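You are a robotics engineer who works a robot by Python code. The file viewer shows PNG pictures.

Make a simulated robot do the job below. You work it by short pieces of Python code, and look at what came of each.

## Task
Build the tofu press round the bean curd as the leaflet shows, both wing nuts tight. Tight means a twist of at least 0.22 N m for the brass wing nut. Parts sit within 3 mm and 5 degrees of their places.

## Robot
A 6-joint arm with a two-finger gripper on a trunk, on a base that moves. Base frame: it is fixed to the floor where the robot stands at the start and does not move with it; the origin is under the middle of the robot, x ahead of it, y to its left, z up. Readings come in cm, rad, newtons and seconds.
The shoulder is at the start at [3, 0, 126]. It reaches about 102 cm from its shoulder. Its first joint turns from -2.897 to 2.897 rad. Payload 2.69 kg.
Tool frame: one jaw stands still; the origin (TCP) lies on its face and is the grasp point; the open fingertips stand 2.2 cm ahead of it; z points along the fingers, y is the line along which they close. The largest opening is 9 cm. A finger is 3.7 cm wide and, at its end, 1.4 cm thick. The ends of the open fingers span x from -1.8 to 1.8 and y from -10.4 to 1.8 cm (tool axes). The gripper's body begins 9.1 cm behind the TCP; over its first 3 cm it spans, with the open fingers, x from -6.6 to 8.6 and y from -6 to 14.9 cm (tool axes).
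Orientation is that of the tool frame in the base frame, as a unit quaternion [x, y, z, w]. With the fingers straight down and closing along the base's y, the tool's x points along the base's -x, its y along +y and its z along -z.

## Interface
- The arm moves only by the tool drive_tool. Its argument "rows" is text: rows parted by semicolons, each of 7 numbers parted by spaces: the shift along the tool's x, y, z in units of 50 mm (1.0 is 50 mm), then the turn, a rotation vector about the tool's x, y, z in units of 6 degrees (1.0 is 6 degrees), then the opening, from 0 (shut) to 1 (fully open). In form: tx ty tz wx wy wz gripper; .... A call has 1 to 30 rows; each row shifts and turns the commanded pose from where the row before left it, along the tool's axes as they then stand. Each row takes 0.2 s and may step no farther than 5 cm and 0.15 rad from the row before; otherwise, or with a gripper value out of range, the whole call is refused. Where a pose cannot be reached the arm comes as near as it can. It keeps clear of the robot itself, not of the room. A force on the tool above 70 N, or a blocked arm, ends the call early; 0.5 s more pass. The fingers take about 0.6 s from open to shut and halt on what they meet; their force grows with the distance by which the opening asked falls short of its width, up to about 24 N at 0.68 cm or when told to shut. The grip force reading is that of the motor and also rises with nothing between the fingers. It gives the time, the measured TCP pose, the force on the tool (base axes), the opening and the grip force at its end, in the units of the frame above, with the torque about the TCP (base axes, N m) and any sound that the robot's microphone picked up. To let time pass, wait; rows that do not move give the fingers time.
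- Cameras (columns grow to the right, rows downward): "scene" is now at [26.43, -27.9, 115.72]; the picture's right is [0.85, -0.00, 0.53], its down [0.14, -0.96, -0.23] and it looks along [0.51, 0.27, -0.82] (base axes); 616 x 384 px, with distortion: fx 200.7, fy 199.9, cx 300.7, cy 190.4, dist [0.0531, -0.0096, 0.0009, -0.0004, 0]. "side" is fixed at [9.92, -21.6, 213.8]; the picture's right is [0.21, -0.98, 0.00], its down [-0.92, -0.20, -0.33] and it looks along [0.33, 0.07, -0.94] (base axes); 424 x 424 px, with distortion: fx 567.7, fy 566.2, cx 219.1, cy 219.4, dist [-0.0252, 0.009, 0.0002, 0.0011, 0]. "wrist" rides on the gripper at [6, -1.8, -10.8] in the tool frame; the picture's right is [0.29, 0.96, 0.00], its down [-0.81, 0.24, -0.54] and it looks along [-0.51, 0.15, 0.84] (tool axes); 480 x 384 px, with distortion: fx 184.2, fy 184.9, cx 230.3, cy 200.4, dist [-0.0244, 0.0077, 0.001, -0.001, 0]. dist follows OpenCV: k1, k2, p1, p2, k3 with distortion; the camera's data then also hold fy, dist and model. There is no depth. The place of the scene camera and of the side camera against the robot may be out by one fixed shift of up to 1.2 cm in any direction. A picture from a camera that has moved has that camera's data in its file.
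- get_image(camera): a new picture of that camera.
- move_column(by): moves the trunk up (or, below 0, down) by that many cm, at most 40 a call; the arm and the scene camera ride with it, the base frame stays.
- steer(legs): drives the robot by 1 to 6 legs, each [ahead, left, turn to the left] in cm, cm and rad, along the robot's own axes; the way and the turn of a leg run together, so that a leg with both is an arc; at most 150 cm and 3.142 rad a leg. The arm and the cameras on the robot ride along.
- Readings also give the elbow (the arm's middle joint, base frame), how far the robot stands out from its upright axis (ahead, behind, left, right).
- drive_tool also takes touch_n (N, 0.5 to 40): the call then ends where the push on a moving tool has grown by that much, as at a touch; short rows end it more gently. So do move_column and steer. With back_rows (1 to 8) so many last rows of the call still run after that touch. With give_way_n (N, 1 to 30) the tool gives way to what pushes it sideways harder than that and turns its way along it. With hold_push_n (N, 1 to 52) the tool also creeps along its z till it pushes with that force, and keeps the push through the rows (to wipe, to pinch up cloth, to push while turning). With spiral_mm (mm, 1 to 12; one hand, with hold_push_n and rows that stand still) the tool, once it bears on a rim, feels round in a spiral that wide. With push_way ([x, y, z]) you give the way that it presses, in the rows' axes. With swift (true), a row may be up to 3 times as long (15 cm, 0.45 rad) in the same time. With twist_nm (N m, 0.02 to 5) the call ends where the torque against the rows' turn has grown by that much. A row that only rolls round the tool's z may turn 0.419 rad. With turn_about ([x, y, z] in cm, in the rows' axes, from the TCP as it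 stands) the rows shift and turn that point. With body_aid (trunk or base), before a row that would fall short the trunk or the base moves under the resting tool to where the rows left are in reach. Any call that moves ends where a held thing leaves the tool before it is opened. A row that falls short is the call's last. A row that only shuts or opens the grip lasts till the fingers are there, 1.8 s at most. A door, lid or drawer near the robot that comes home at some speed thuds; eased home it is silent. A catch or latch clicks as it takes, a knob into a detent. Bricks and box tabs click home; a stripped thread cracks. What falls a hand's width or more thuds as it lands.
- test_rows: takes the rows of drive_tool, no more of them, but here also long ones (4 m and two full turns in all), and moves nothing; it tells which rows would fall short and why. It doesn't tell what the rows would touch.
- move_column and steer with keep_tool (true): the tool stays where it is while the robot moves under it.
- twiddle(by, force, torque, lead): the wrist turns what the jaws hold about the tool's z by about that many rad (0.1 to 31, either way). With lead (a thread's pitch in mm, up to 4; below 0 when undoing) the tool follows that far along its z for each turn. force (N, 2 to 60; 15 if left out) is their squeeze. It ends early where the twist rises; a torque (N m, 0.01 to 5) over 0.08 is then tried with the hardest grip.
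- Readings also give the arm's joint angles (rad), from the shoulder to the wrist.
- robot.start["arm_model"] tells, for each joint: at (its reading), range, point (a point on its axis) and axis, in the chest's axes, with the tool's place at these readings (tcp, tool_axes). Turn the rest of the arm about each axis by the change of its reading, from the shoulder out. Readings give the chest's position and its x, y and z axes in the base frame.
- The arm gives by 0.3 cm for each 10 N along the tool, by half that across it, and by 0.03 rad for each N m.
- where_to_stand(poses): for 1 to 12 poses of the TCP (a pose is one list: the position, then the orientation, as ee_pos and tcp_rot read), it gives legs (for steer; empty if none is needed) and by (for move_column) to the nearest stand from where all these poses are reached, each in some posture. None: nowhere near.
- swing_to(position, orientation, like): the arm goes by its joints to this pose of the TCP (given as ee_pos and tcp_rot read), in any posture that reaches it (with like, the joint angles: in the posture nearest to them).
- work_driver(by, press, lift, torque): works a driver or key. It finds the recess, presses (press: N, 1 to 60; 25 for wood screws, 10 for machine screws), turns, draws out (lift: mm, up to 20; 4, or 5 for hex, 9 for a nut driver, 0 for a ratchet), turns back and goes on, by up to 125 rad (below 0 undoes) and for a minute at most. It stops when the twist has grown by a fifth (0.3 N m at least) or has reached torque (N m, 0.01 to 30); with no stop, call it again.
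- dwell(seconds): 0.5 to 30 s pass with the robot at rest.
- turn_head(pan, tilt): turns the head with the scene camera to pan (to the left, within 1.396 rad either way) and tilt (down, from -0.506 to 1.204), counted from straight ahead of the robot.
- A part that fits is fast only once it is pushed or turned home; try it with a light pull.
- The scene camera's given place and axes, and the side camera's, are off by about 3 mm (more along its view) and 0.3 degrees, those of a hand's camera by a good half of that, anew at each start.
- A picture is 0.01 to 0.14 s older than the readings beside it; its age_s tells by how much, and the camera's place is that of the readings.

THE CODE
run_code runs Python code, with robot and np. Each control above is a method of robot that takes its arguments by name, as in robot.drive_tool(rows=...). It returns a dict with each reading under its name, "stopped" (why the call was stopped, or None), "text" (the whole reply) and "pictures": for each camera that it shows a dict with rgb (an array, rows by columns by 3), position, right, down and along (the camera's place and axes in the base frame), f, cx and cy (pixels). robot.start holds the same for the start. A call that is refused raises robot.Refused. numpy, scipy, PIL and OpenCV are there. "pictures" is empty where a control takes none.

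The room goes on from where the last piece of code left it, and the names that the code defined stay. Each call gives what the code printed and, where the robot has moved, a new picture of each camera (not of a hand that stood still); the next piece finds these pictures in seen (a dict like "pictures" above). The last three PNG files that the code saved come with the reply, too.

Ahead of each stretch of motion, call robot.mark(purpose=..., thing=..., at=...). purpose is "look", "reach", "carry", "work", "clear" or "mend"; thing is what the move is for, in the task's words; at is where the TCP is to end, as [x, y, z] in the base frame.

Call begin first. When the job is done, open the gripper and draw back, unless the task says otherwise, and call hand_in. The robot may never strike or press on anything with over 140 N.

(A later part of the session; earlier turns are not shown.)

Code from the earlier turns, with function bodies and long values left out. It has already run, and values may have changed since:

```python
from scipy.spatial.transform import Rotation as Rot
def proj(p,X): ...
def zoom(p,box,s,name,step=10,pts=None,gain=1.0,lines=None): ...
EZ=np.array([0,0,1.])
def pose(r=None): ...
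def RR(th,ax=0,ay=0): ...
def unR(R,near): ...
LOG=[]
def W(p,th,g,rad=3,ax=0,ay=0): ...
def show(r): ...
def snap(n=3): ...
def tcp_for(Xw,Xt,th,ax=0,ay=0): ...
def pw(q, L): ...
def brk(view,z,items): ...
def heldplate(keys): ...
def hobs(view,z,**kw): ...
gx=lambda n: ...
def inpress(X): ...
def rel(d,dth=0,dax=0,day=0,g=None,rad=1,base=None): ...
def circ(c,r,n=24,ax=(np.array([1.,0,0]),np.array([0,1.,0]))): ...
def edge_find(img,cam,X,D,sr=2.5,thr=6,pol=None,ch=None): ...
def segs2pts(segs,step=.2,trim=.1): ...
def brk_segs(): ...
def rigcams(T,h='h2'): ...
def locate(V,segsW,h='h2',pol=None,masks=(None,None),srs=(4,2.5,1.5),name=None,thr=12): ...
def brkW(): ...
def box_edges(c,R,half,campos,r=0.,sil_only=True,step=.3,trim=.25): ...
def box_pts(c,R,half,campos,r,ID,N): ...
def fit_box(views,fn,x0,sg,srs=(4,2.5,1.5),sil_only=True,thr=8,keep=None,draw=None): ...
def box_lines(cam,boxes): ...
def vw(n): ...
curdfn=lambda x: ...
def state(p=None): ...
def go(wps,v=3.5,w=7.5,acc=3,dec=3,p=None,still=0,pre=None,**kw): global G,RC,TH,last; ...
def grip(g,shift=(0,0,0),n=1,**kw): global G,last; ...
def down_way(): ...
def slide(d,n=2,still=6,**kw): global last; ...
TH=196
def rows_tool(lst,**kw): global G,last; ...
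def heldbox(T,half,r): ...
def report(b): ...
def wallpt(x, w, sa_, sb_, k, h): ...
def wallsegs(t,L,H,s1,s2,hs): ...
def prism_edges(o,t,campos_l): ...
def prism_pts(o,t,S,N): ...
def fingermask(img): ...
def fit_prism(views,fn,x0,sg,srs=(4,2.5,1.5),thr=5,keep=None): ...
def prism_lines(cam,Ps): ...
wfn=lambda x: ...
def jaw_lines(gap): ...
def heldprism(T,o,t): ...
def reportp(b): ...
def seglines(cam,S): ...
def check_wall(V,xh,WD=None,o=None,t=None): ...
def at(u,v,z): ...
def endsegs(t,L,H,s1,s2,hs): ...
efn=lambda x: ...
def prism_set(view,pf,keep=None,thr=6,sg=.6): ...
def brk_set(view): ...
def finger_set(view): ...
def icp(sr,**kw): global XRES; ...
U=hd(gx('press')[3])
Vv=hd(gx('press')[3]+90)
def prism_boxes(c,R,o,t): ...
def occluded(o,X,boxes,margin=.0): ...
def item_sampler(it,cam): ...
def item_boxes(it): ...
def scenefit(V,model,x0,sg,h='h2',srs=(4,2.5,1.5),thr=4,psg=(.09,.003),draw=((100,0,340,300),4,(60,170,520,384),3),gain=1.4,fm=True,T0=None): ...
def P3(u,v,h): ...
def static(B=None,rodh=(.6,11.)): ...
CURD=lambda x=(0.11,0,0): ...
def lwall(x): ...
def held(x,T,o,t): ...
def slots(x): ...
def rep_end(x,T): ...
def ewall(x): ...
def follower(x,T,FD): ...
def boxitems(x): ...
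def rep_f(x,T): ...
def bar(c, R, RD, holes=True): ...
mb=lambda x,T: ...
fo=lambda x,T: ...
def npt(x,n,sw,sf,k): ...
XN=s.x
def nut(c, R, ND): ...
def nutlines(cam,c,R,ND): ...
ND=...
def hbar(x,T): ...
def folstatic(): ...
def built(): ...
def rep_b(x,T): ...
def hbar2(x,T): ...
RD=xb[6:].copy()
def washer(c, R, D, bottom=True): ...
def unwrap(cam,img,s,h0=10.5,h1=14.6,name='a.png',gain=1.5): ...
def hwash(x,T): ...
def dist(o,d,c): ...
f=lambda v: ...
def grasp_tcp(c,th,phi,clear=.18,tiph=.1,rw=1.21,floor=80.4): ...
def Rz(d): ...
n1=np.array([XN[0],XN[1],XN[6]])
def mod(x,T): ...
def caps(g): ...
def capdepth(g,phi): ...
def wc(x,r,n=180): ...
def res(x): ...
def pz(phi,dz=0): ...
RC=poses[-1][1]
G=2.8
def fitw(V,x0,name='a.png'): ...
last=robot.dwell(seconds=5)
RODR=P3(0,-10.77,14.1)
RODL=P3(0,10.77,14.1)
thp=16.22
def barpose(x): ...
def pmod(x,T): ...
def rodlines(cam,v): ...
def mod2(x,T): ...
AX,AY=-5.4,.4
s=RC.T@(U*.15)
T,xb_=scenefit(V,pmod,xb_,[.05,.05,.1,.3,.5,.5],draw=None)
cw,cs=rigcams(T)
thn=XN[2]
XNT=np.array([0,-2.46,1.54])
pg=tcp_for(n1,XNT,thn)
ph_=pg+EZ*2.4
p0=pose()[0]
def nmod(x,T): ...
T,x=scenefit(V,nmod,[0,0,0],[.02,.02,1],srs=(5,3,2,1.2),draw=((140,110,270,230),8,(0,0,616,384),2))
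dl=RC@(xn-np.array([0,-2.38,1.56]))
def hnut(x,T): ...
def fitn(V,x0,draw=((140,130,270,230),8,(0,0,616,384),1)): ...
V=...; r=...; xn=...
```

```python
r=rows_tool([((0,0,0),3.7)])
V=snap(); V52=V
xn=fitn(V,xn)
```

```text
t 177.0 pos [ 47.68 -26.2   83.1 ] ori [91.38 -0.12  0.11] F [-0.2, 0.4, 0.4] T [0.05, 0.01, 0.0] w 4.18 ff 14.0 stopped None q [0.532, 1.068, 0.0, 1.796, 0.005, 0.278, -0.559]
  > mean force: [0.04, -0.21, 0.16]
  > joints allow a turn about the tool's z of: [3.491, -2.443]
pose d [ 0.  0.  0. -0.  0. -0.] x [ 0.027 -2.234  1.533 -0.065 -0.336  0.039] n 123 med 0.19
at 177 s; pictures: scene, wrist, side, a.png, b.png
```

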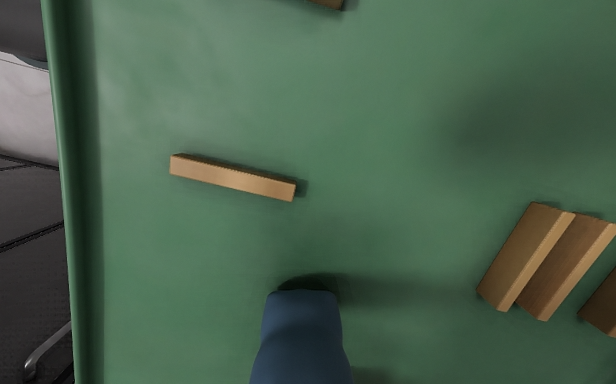

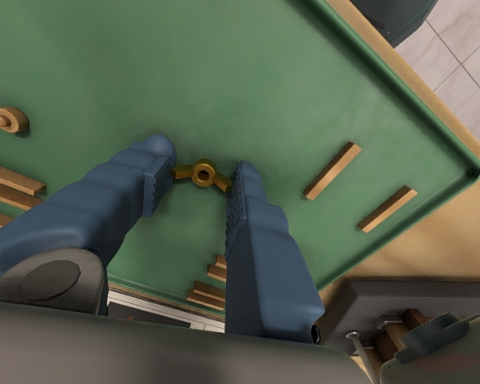

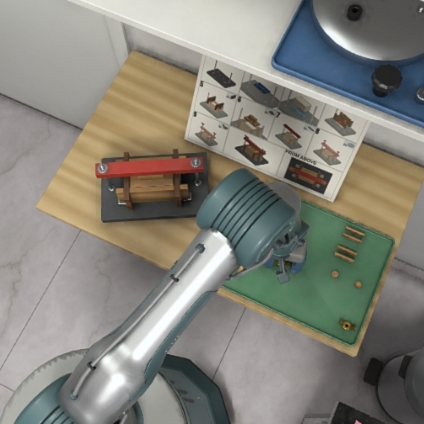

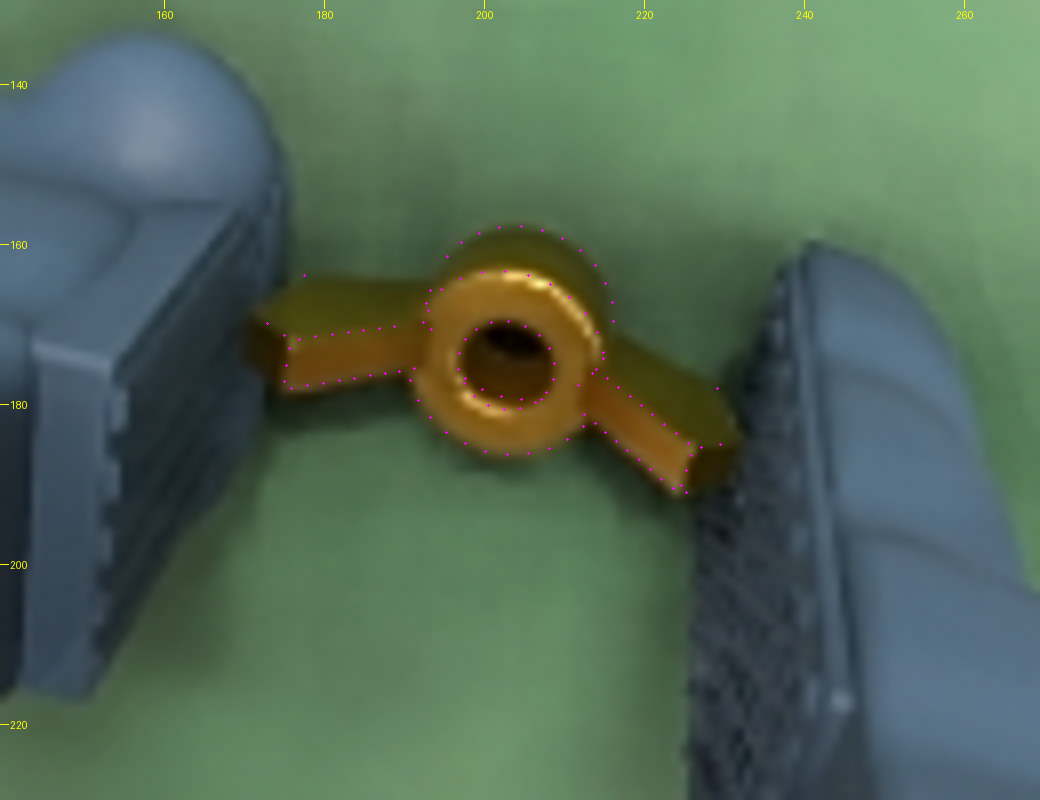

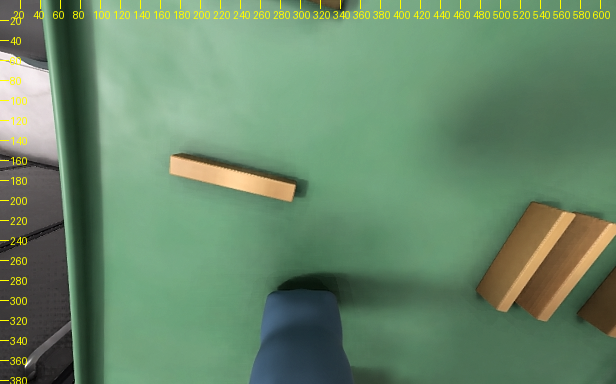

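```python
XNH=np.array([0.02,-2.24,1.54])
def testposes(ps):
    p0,R0=pose(); rows=[]; p,R=p0,R0
    for q,Rq in ps:
        d=R.T@(q-p)/5; w=Rot.from_matrix(R.T@Rq).as_rotvec()/np.radians(6)
        rows.append(' '.join(f'{v:.4f}' for v in np.r_[d,w,G/9])); p,R=q,Rq
    return robot.test_rows(rows='; '.join(rows))['text']
for ROD in(RODR,RODL):
    ps=[(pose()[0]+EZ*17,RR(140))]+[(tcp_for(ROD+EZ*z,XNH,t_),RR(t_)) for t_,z in((200,2.2),(236,2.2),(236,1),(180,1),(120,0),(60,-1),(16,-1),(-10,-1))]
    print(testposes(ps))
```

```text
every row is in reach
every row is in reach
at 177 s; pictures: scene, wrist, side
```

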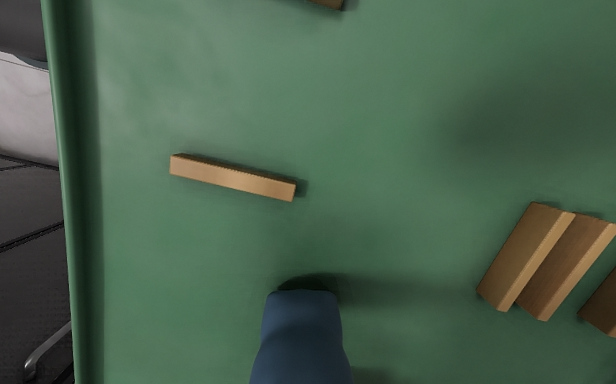

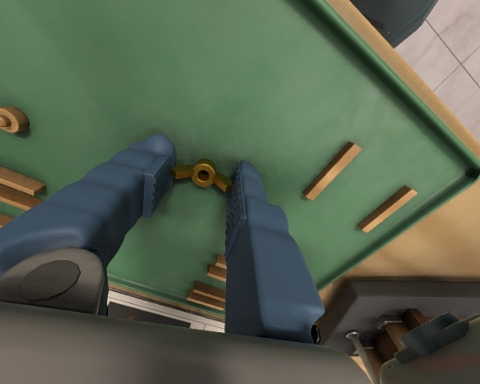

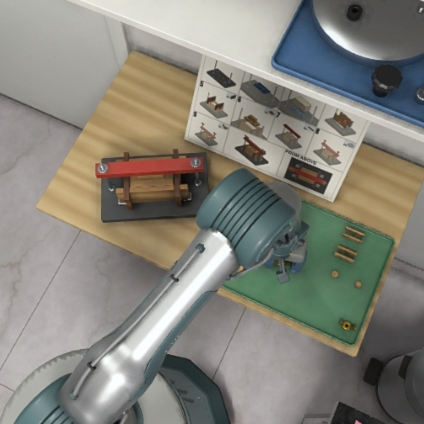

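```python
TH0=216.22
ph_=tcp_for(RODR+EZ*(1.18+1.1),XNH,TH0); print(ph_)
robot.mark(purpose="carry",thing="first wing nut",at=[float(v) for v in ph_-EZ*1.3])
p0=pose()[0]
r=go([W(p0+EZ*3.0,thn+8,G,rad=2.5),W(np.r_[(p0+(ph_-p0)*.62)[:2],ph_[2]+1.0],178,G,rad=8),W(ph_,TH0,G)],v=3.6,w=8.2,acc=1.5,dec=1.5)
V=snap(); V53=V
xn=fitn(V,xn); import shutil; shutil.copy('a.png','c.png')
def wmod(x,T):
    c,R=barpose(x[:6]); its=built()+bar(c,R,RD,holes=False)
    for s_ in(-1,1): its+=[('o',P3(0,s_*10.77,0)+EZ*(x[2]+.3+s_*10.77*np.radians(x[4])),np.eye(3),1.21,24)]
    return its
T,xb_=scenefit(V,wmod,xb_,[.05,.05,.1,.3,.5,.5],draw=((130,100,330,300),5,(150,100,616,384),2.5))
nt=T[0]+T[1]@xn[:3]; print('hub top (u,v,h)',inpress(nt),'ori',unR(T[1],TH))
```

```text
[ 61.65144723  -5.15868967 100.63605002]
17 rows; aim [ 61.65  -5.16 100.64 216.22   0.     0.     3.7 ]
t 181.0 pos [ 61.6   -5.16 100.71] ori [215.84   0.1   -0.31] F [0.3, -0.2, -0.1] T [-0.02, 0.01, -0.01] w 4.18 ff 14.0 stopped None q [0.089, 0.799, 0.0, 1.663, 0.005, 0.675, -2.29]
  > joints allow a turn about the tool's z of: [5.236, -0.698]
pose d [ 0.  0.  0. -0.  0. -0.] x [-0.02  -2.226  1.65   0.773 -0.301  0.235] n 130 med 0.24
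pose d [ 0.045 -0.087 -0.041 -0.001 -0.002 -0.001] x [-0.025 -0.006 11.6    0.015  0.105 -0.46 ] n 1657 med 0.16
hub top (u,v,h) [[ -0.04971092 -10.82902981  16.30815903]] ori [215.79200208   0.13844457  -0.18846847]
at 181 s; pictures: scene, wrist, side, c.png, a.png, b.png
```

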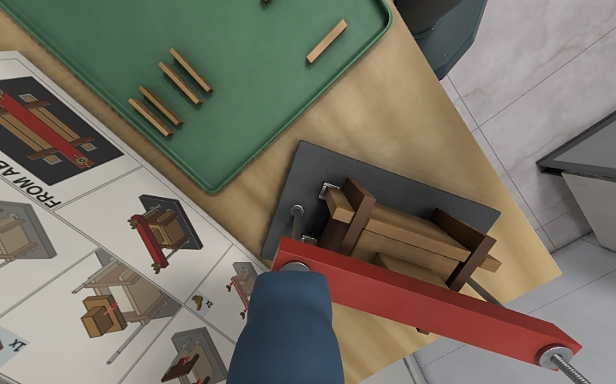

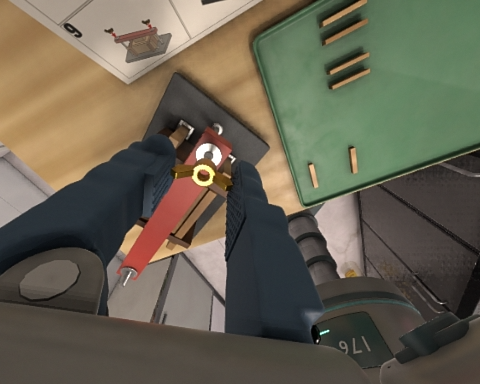

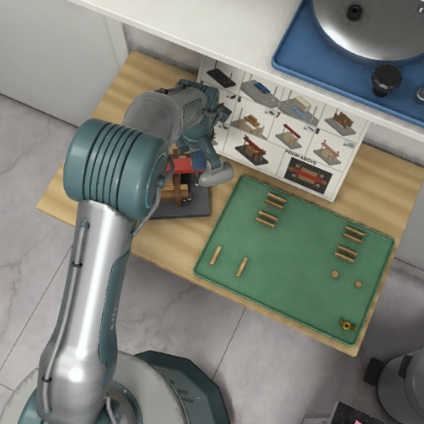

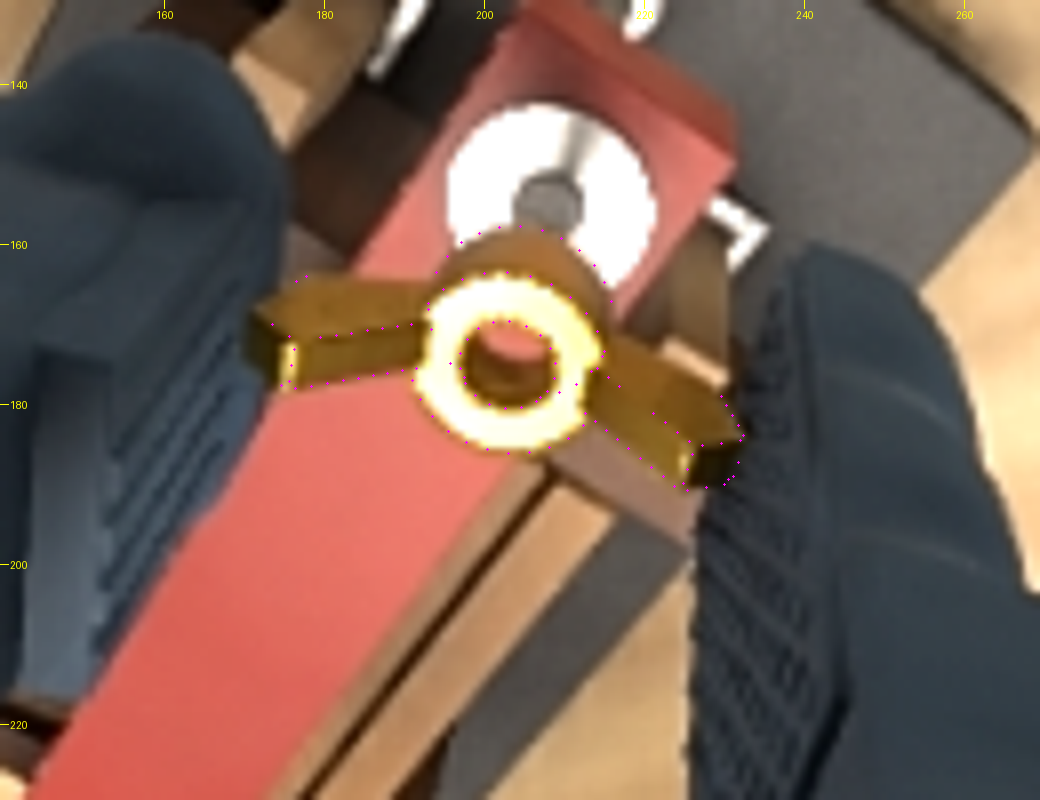

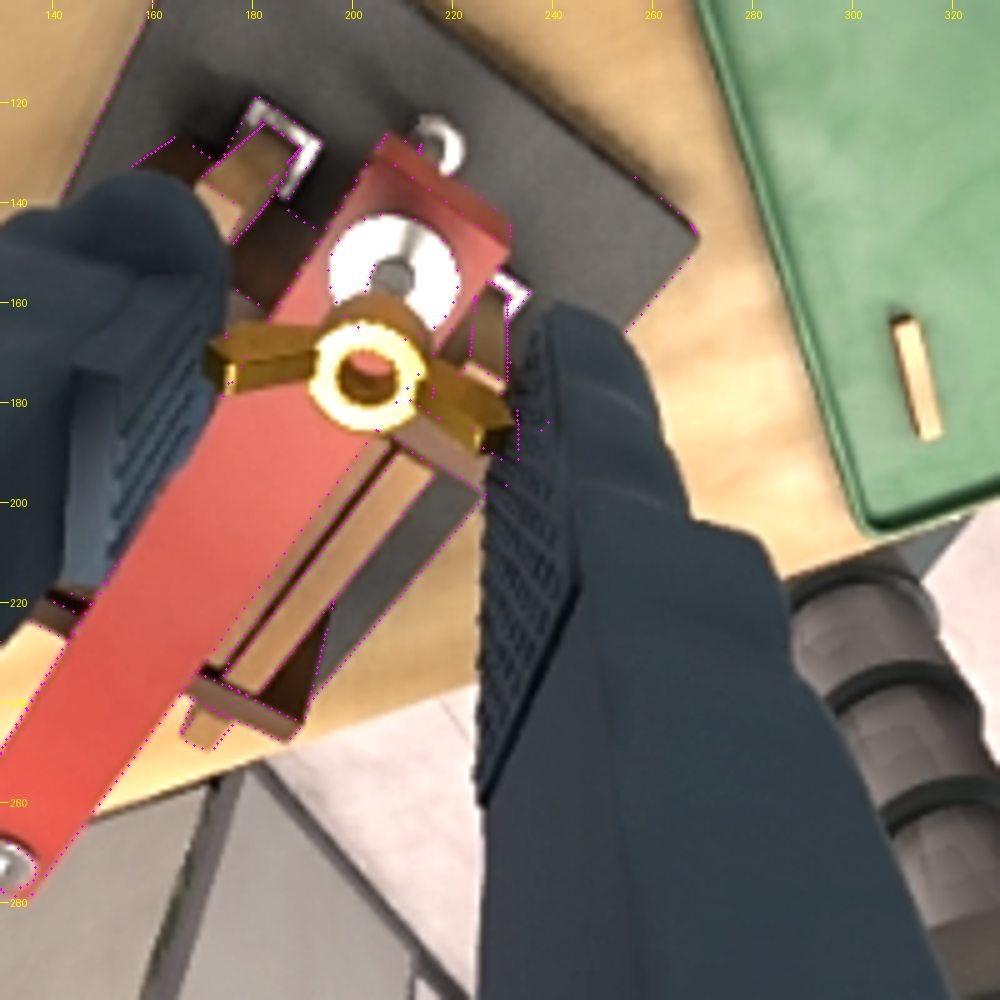

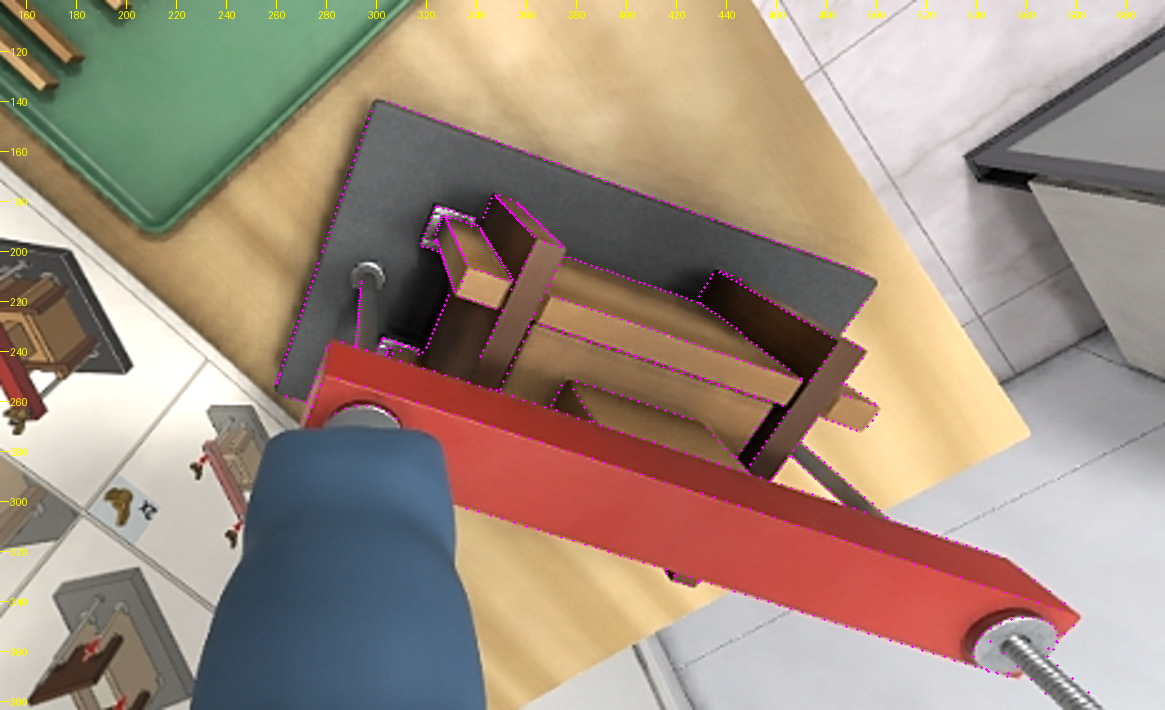

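```python
XNH=np.array([0.01,-2.235,1.56])
nt=T[0]+T[1]@XNH; print(inpress(nt))
dl=P3(-.01,-10.79,0)-nt; dl[2]=0
r=go([rel(dl-EZ*.6,rad=.1),rel(dl-EZ*3.1)],v=.25,acc=1,dec=2,touch_n=3)
V=snap(); V54=V
xn=fitn(V,np.r_[XNH,0,0,0]); shutil.copy('a.png','c.png')
T,xb_=scenefit(V,wmod,xb_,[.05,.05,.1,.3,.5,.5],draw=None)
nt=T[0]+T[1]@XNH; print('hub top (u,v,h)',inpress(nt),'ori',unR(T[1],TH))
cw,cs=rigcams(T)
zoom(V['wrist'],(165,140,240,200),14,'a.png',gain=1.2,lines=rodlines(cw,-10.77))
zoom(V['wrist'],(165,140,240,200),14,'b.png',gain=1.2)
```

```text
[[ -0.03106024 -10.85479025  16.39805845]]
14 rows; aim [ 61.6   -5.09  97.61 216.22   0.     0.     3.7 ]
t 184.3 pos [61.64 -5.14 97.74] ori [215.84   0.05  -0.15] F [1.5, -0.4, -1.0] T [0.0, 0.03, 0.0] w 4.21 ff 14.7 stopped stopped in row 14: the force on the tool changed by as much as was asked; the commanded pose now lies on the row's line, as far along as the tool got q [0.087, 0.85, 0.0, 1.66, 0.003, 0.628, -2.286]
  > joints allow a turn about the tool's z of: [5.236, -0.698]
  > stopped in row 14: the force on the tool changed by as much as was asked; the commanded pose now lies on the row's line, as far along as the tool got
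pose d [ 0.  0.  0. -0. -0.  0.] x [-0.009 -2.235  1.667  0.207  1.293 -0.029] n 123 med 0.32
pose d [-0.004  0.013  0.06   0.001  0.001 -0.   ] x [-0.012  0.011 11.581  0.032  0.15  -0.387] n 1482 med 0.2
hub top (u,v,h) [[ -0.01036975 -10.7364492   13.52515815]] ori [215.8273908    0.04310715  -0.21171381]
at 184 s; pictures: scene, wrist, side, c.png, a.png, b.png
```

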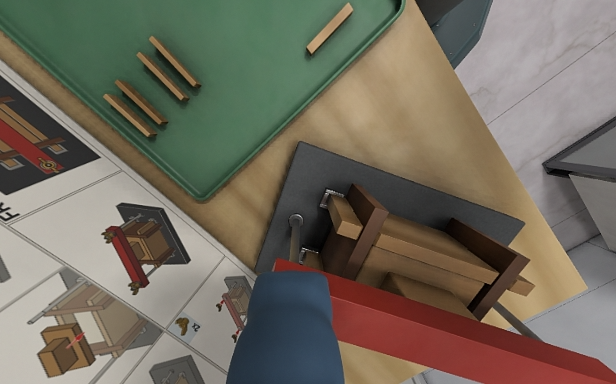

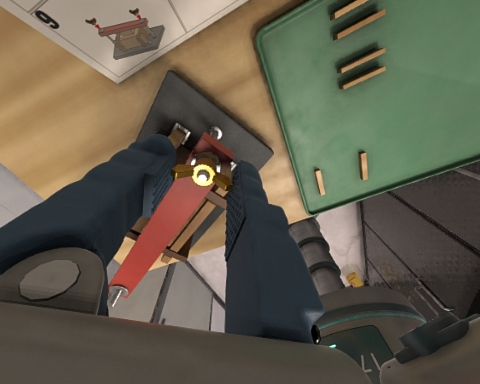

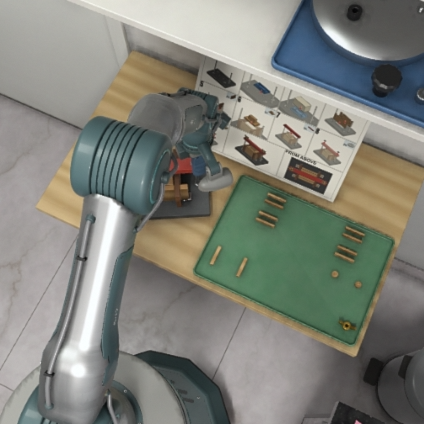

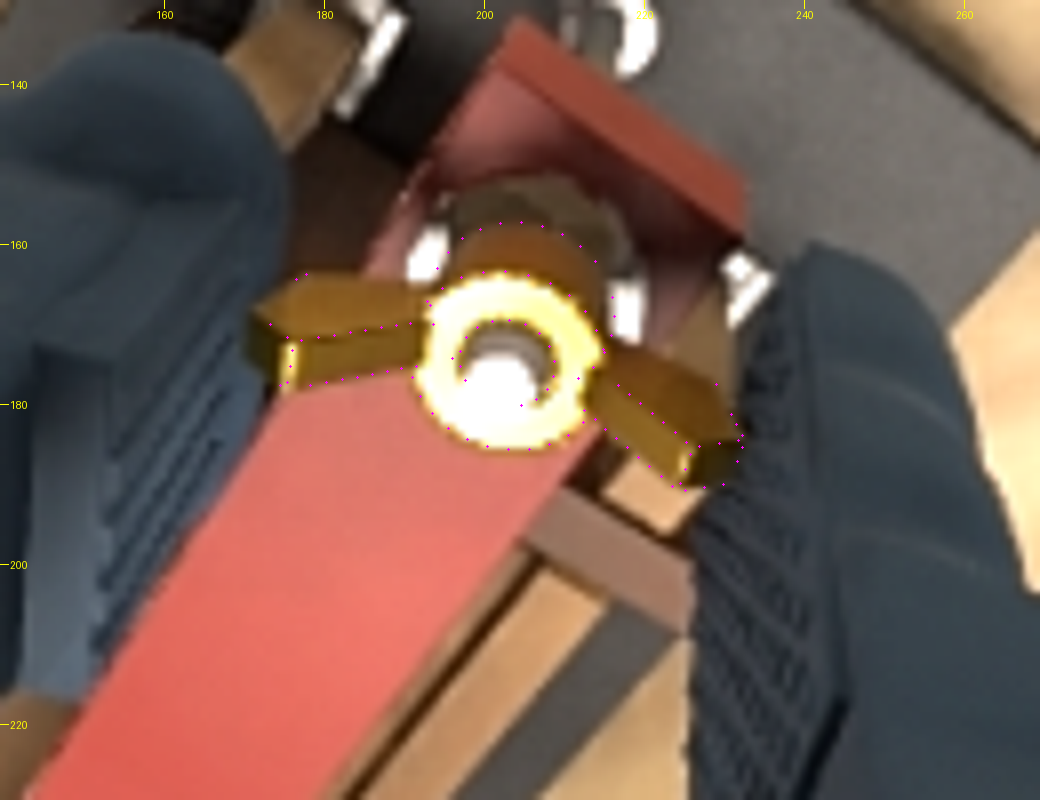

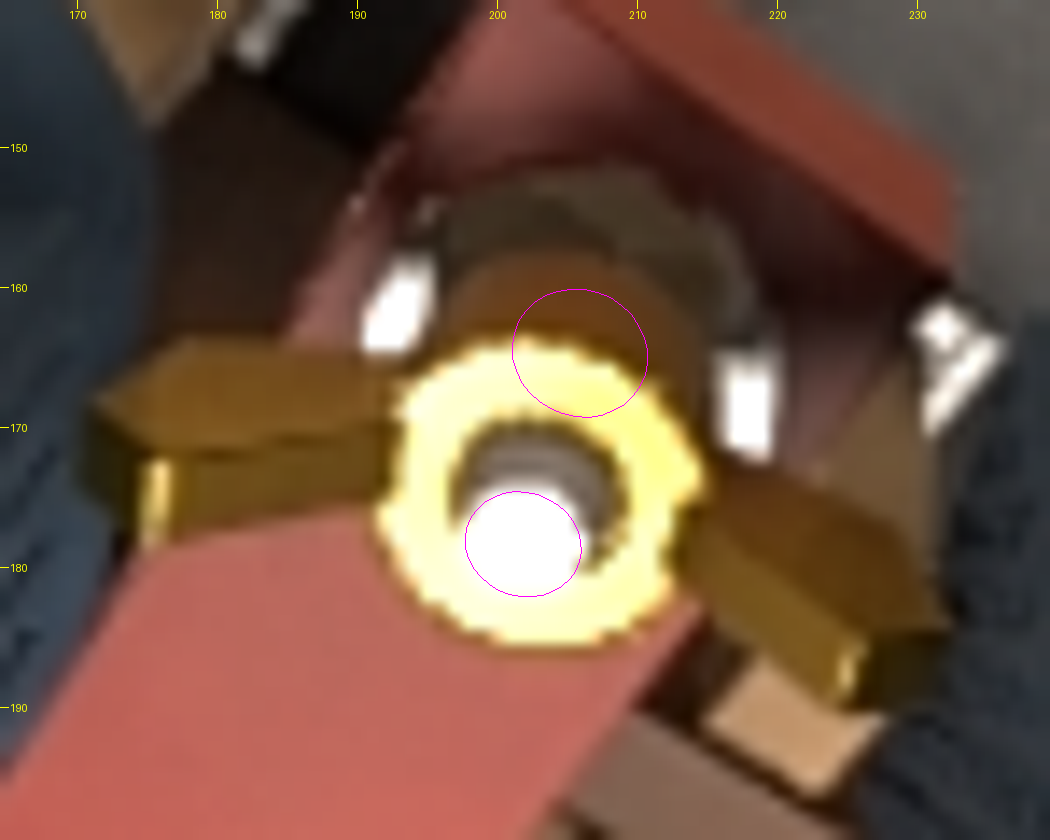

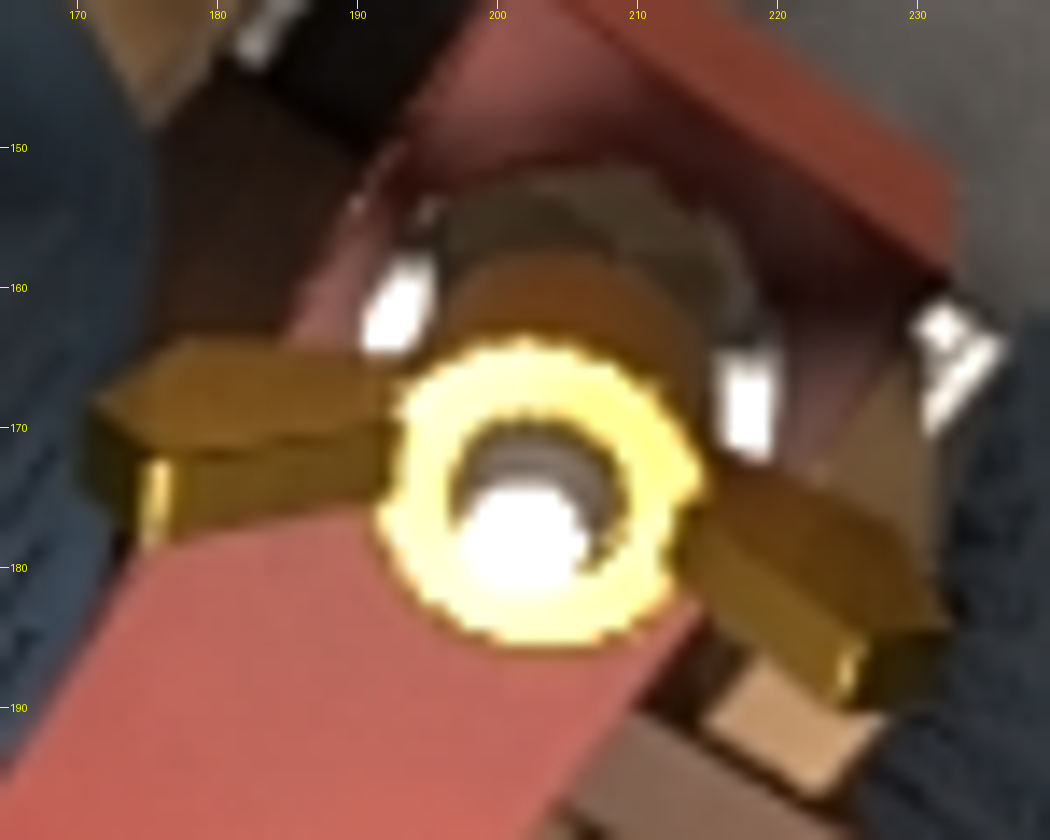

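```python
AXIS=[0.0,-2.21,0.0]
def rollrows(deg,step,g,dz=0,shift=None,ramp=True):
    """rows that roll by deg (positive = tightening) in steps of at most step rad"""
    a=np.radians(deg); n=int(np.ceil(abs(a)/step+(0.9 if ramp else 0)-1e-9)); n=max(n,1)
    w=np.ones(n)
    if ramp and n>2: w[0]=w[-1]=.55
    w/=w.sum(); sh=np.zeros(3) if shift is None else np.array(shift,float)
    return [np.r_[(sh+[0,0,dz])*k/5,0,0,a*k/np.radians(6),g/9] for k in w]
def runrows(rows,**kw):
    global last,G,TH,RC
    last=robot.drive_tool(rows='; '.join(' '.join(f'{v:.5f}' for v in r_) for r_ in rows),turn_about=AXIS,**kw)
    th_=TH-6*sum(r_[5] for r_ in rows)
    if last['stopped']:
        th_=unR(pose()[1],(TH+th_)/2)[0]
    TH=th_; RC=RR(TH); G=rows[-1][6]*9; LOG.append(last); show(last)
    p,R=pose(); c=p+R@np.array(AXIS); Tq=np.array(last['ft_torque'])+np.cross((p-c)/100,np.array(last['force']))
    print('   axis',np.round(inpress(c)[0],2),'twist about axis',round(Tq[2],3)); return last
robot.mark(purpose="work",thing="first wing nut",at=[float(v) for v in tcp_for(P3(0,-10.77,13.4),XNH,16.22)])
r=runrows(rollrows(200,.26,G),hold_push_n=3,twist_nm=.15)
V=snap(); V55=V
xn=fitn(V,np.r_[XNH,0,0,0]); shutil.copy('a.png','c.png')
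T,xb_=scenefit(V,wmod,xb_,[.05,.05,.1,.3,.5,.5],draw=((130,100,330,300),5,(0,100,466,384),2.5))
nt=T[0]+T[1]@XNH; print('hub top (u,v,h)',inpress(nt),'ori',unR(T[1],TH))
```

```text
Traceback (most recent call last):
  File "code104", line 19, in <module>
    r=runrows(rollrows(200,.26,G),hold_push_n=3,twist_nm=.15)
  File "code104", line 11, in runrows
    last=robot.drive_tool(rows='; '.join(' '.join(f'{v:.5f}' for v in r_) for r_ in rows),turn_about=AXIS,**kw)
Refused: row 2 steps farther than a row can; nothing moved
at 184 s; pictures: scene, wrist, side
```

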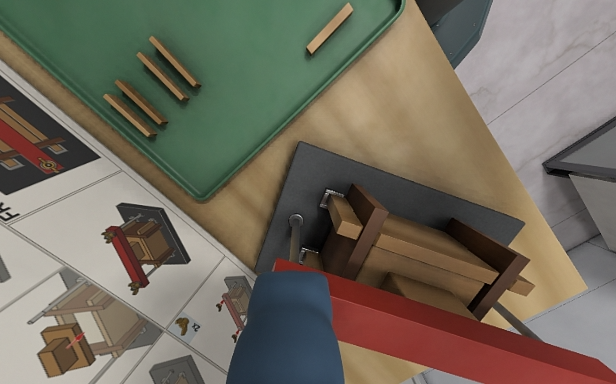

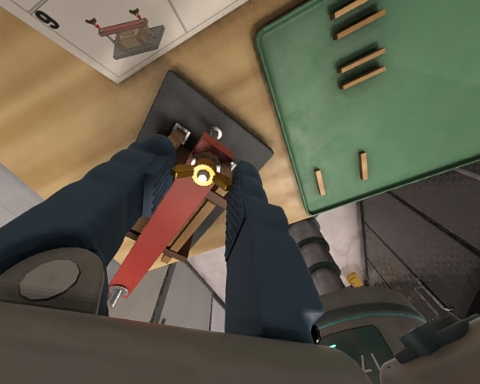

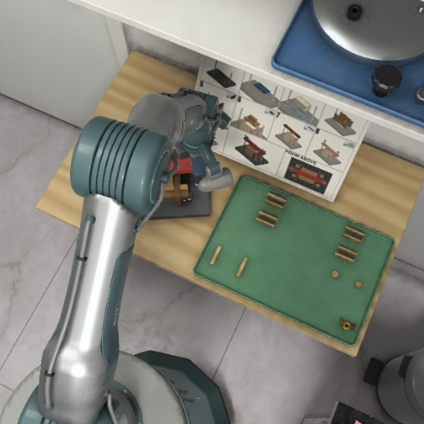

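```python
r=runrows(rollrows(200,.148,G),hold_push_n=3,twist_nm=.15)
V=snap(); V55=V
xn=fitn(V,np.r_[XNH,0,0,0]); shutil.copy('a.png','c.png')
T,xb_=scenefit(V,wmod,xb_,[.05,.05,.1,.3,.5,.5],draw=((130,100,330,300),5,(0,100,466,384),2.5))
nt=T[0]+T[1]@XNH; print('hub top (u,v,h)',inpress(nt),'ori',unR(T[1],TH))
```

```text
t 191.0 pos [65.48 -3.19 97.57] ori [16.1   0.14  0.18] F [-1.3, -3.4, 0.8] T [-0.03, 0.14, 0.09] w 4.16 ff 13.9 stopped None q [0.052, 0.922, 0.0, 1.506, 0.005, 0.714, 1.234]
  > joints allow a turn about the tool's z of: [1.745, -4.189]
   axis [ -0.1  -10.69  14.86] twist about axis 0.026
pose d [ 0.  0.  0.  0. -0. -0.] x [-0.089 -2.233  1.436 -0.23  -0.672 -1.24 ] n 121 med 0.18
pose d [ 0.136 -0.078 -0.033  0.002  0.001  0.   ] x [-0.059 -0.009 11.586  0.034 -0.019 -0.241] n 1332 med 0.23
hub top (u,v,h) [[ -0.01566703 -10.78712227  13.26684569]] ori [16.10775557  0.14998983  0.29775265]
at 191 s; pictures: scene, wrist, side, c.png, a.png, b.png
```

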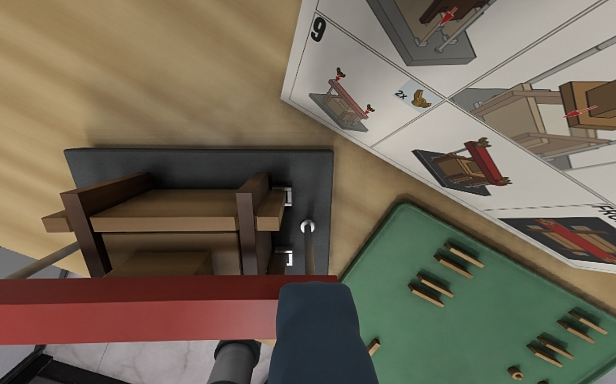

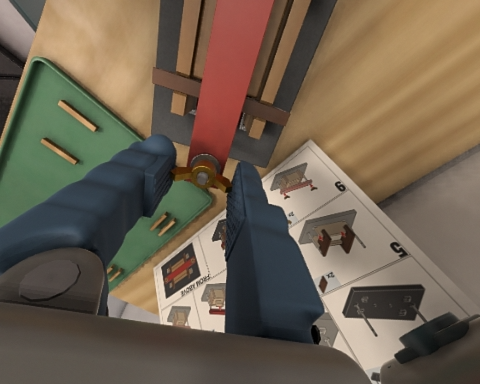

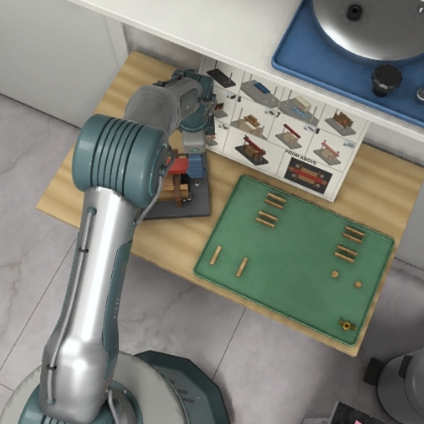

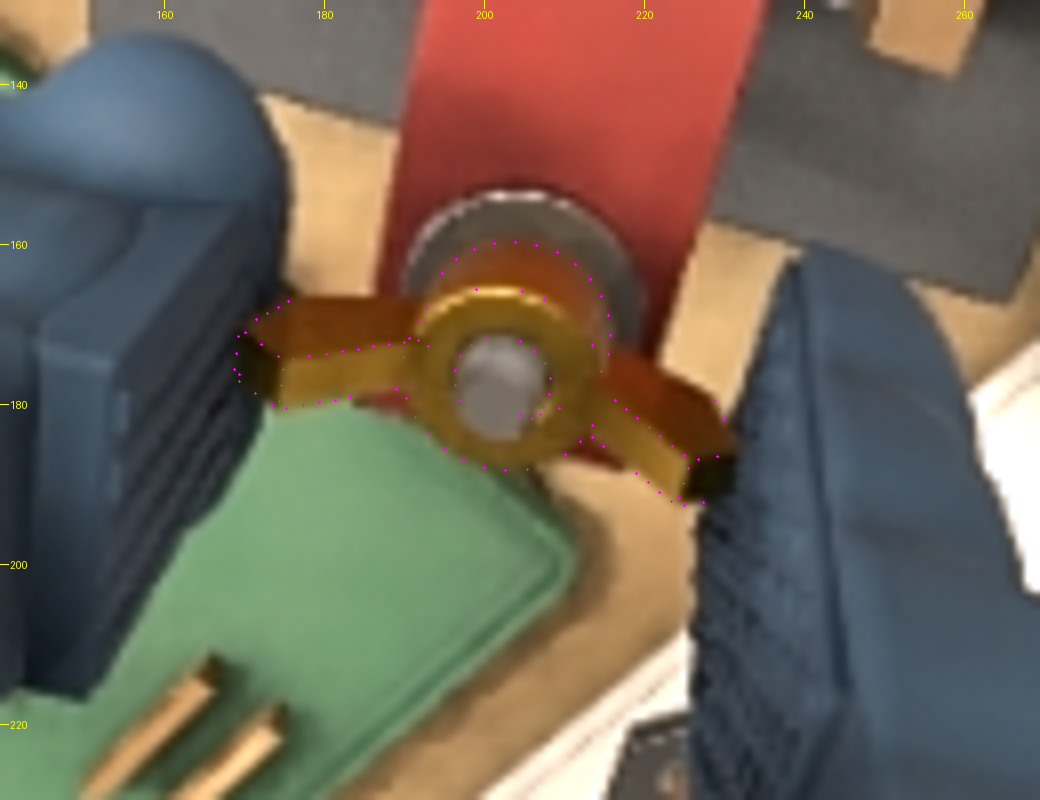

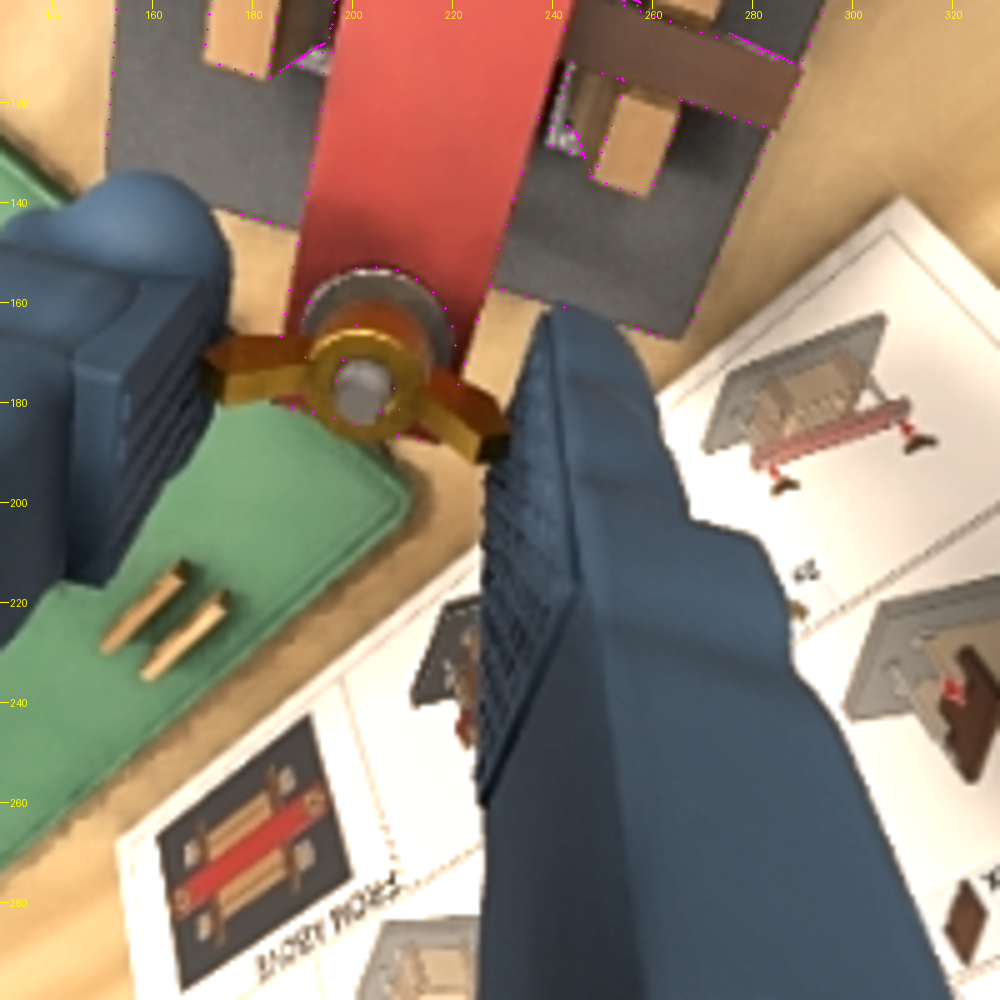

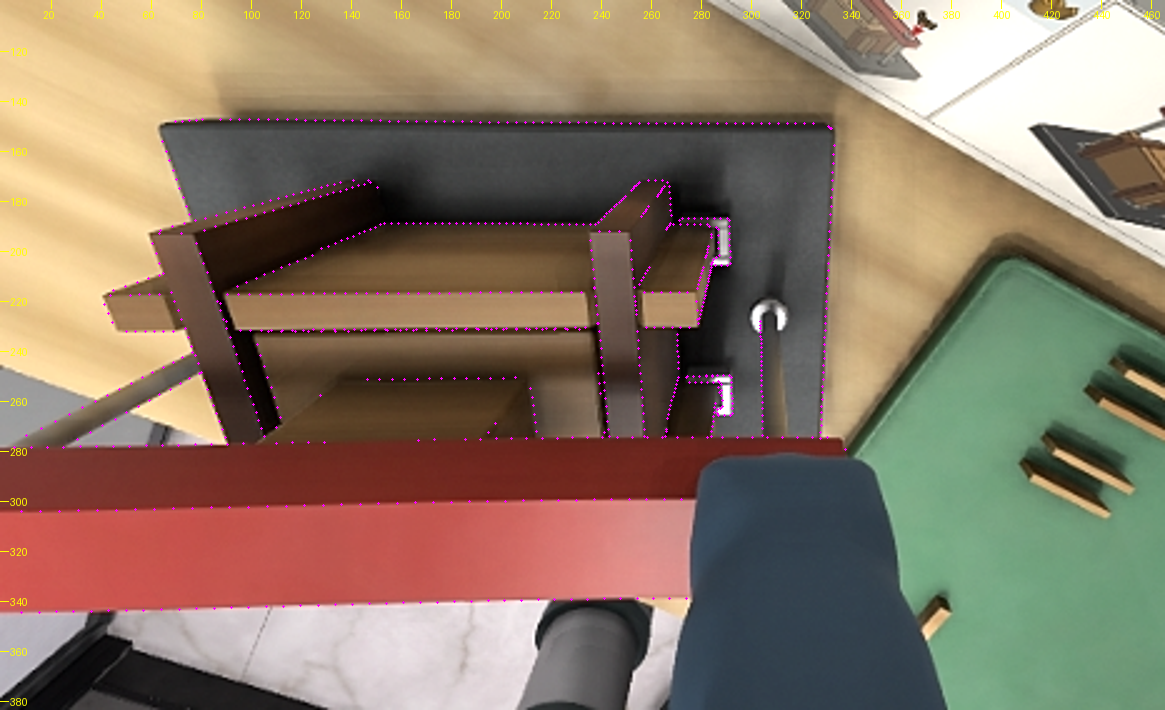

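```python
r=slide(EZ*.2-Vv*.05,n=1,still=3)
V=snap(); xn=fitn(V,xn)
```

```text
t 191.8 pos [65.48 -3.19 97.57] ori [16.01  0.14  0.18] F [-0.1, -2.5, -3.5] T [-0.03, 0.05, 0.05] w 4.16 ff 12.9 stopped None q [0.054, 0.92, 0.0, 1.508, 0.007, 0.712, 1.232]
  > mean force: [-1.38, -2.68, -3.03]
  > joints allow a turn about the tool's z of: [1.745, -4.189]
pose d [ 0.  0.  0.  0. -0.  0.] x [-0.088 -2.232  1.436 -0.141 -0.69  -1.219] n 116 med 0.17
at 192 s; pictures: scene, wrist, side, a.png, b.png
```

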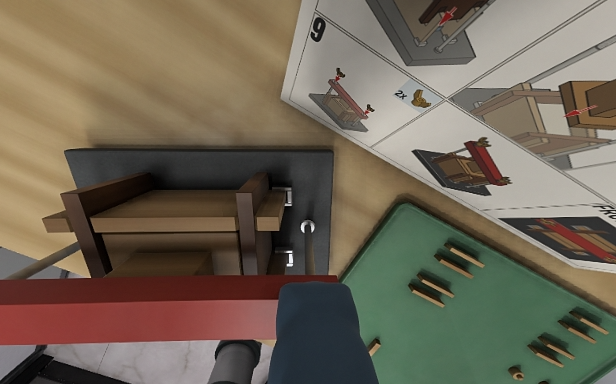

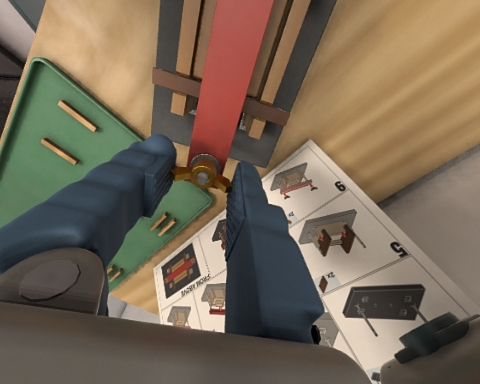

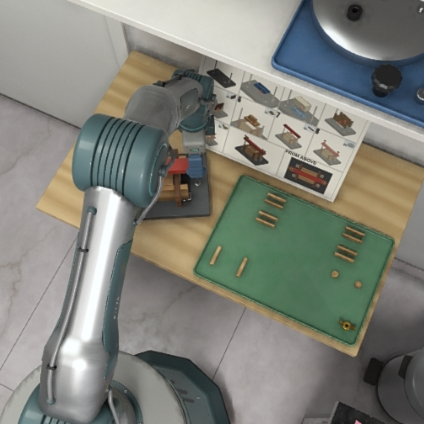

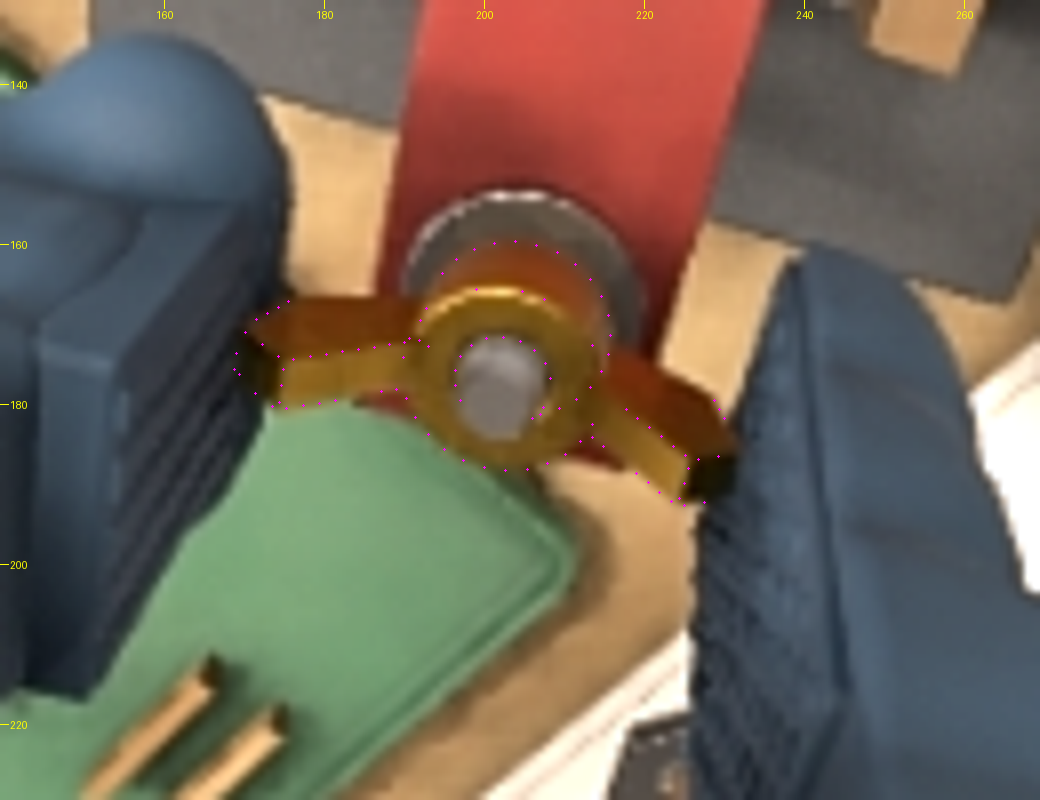

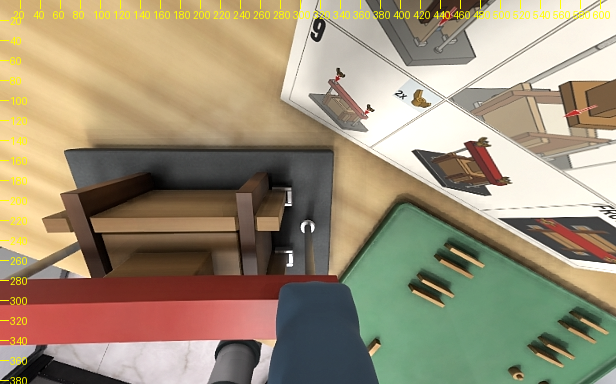

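```python
PIV=np.array([.06,-2.21,0])
def relrows(seq,th0):
    """seq: (theta, pivot in tool, world shift of the pivot, g); rows relative to the commanded pose (theta th0, pivot PIV at 0)"""
    R=RR(th0); p=-R@PIV; rows=[]
    for t_,pv,d,g in seq:
        Rq=RR(t_); q=np.array(d,float)-Rq@np.array(pv,float)
        rows.append(np.r_[R.T@(q-p)/5,Rot.from_matrix(R.T@Rq).as_rotvec()/np.radians(6),g/9]); p,R=q,Rq
    return rows
def prof(deg,step):
    n=max(int(np.ceil(np.radians(abs(deg))/step+.9)),1); w=np.ones(n)
    if n>2: w[0]=w[-1]=.55
    return np.cumsum(w)/w.sum()
def runseq(seq,**kw):
    global last,G,TH,RC
    rows=relrows(seq,TH)
    last=robot.drive_tool(rows='; '.join(' '.join(f'{v:.5f}' for v in r_) for r_ in rows),**kw)
    th_=seq[-1][0]
    if last['stopped']: th_=unR(pose()[1],(TH+th_)/2)[0]
    TH=th_; RC=RR(TH); G=seq[-1][3]; LOG.append(last); show(last)
    p,R=pose(); c=p+R@PIV; F=np.array(last.get('mean force',last['force'])); Tq=np.array(last['ft_torque'])+np.cross((p-c)/100,np.array(last['force']))
    print('   axis',np.round(inpress(c)[0],2),'F tool',np.round(R.T@F,1),'twist about axis',round(Tq[2],3)); return last
def windback(d=(0,0,0),deg=180,gopen=4.95,gshut=None,clear=.3):
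    t0=TH; d=np.array(d,float); seq=[(t0,PIV,(0,0,0),gopen)]; ks=prof(deg,.40); off=np.array([0,-clear,0])
    for i,k in enumerate(ks):
        seq.append((t0+deg*k,PIV+off*(0 if i==len(ks)-1 else 1),d*min(1,(i+1)/2),gopen))
    seq.append((t0+deg,PIV,d,gopen))
    if gshut is not None: seq.append((t0+deg,PIV,d,gshut))
    return runseq(seq,swift=True)
def stroke(deg=180,step=.25,d=(0,0,0),**kw):
    t0=TH; d=np.array(d,float)-EZ*.125*deg/360
    return runseq([(t0-deg*k,PIV,d*k,G) for k in prof(deg,step)],**(dict(swift=True) if step>.15 else {}),**kw)
print(TH,G)
r=windback(d=-Vv*.13-U*.02,deg=181)
V=snap(); V56=V
xn=fitn(V,[0,-2.25,1.55,0,0,0])
```

```text
16.220000000000113 3.7
t 194.6 pos [61.26 -4.52 97.67] ori [197.25  -0.07  -0.09] F [-0.6, -0.4, 1.0] T [0.01, 0.02, -0.02] w 4.95 ff 0.1 stopped None q [0.079, 0.848, 0.0, 1.67, 0.007, 0.62, -1.957]
  > joints allow a turn about the tool's z of: [4.887, -1.047]
   axis [ -0.1  -10.82  14.95] F tool [ 0.2  0.7 -1. ] twist about axis -0.015
pose d [ 0.  0.  0. -0. -0.  0.] x [-0.121 -2.29   1.552  0.147  2.338 -0.289] n 136 med 0.27
at 195 s; pictures: scene, wrist, side, a.png, b.png
```

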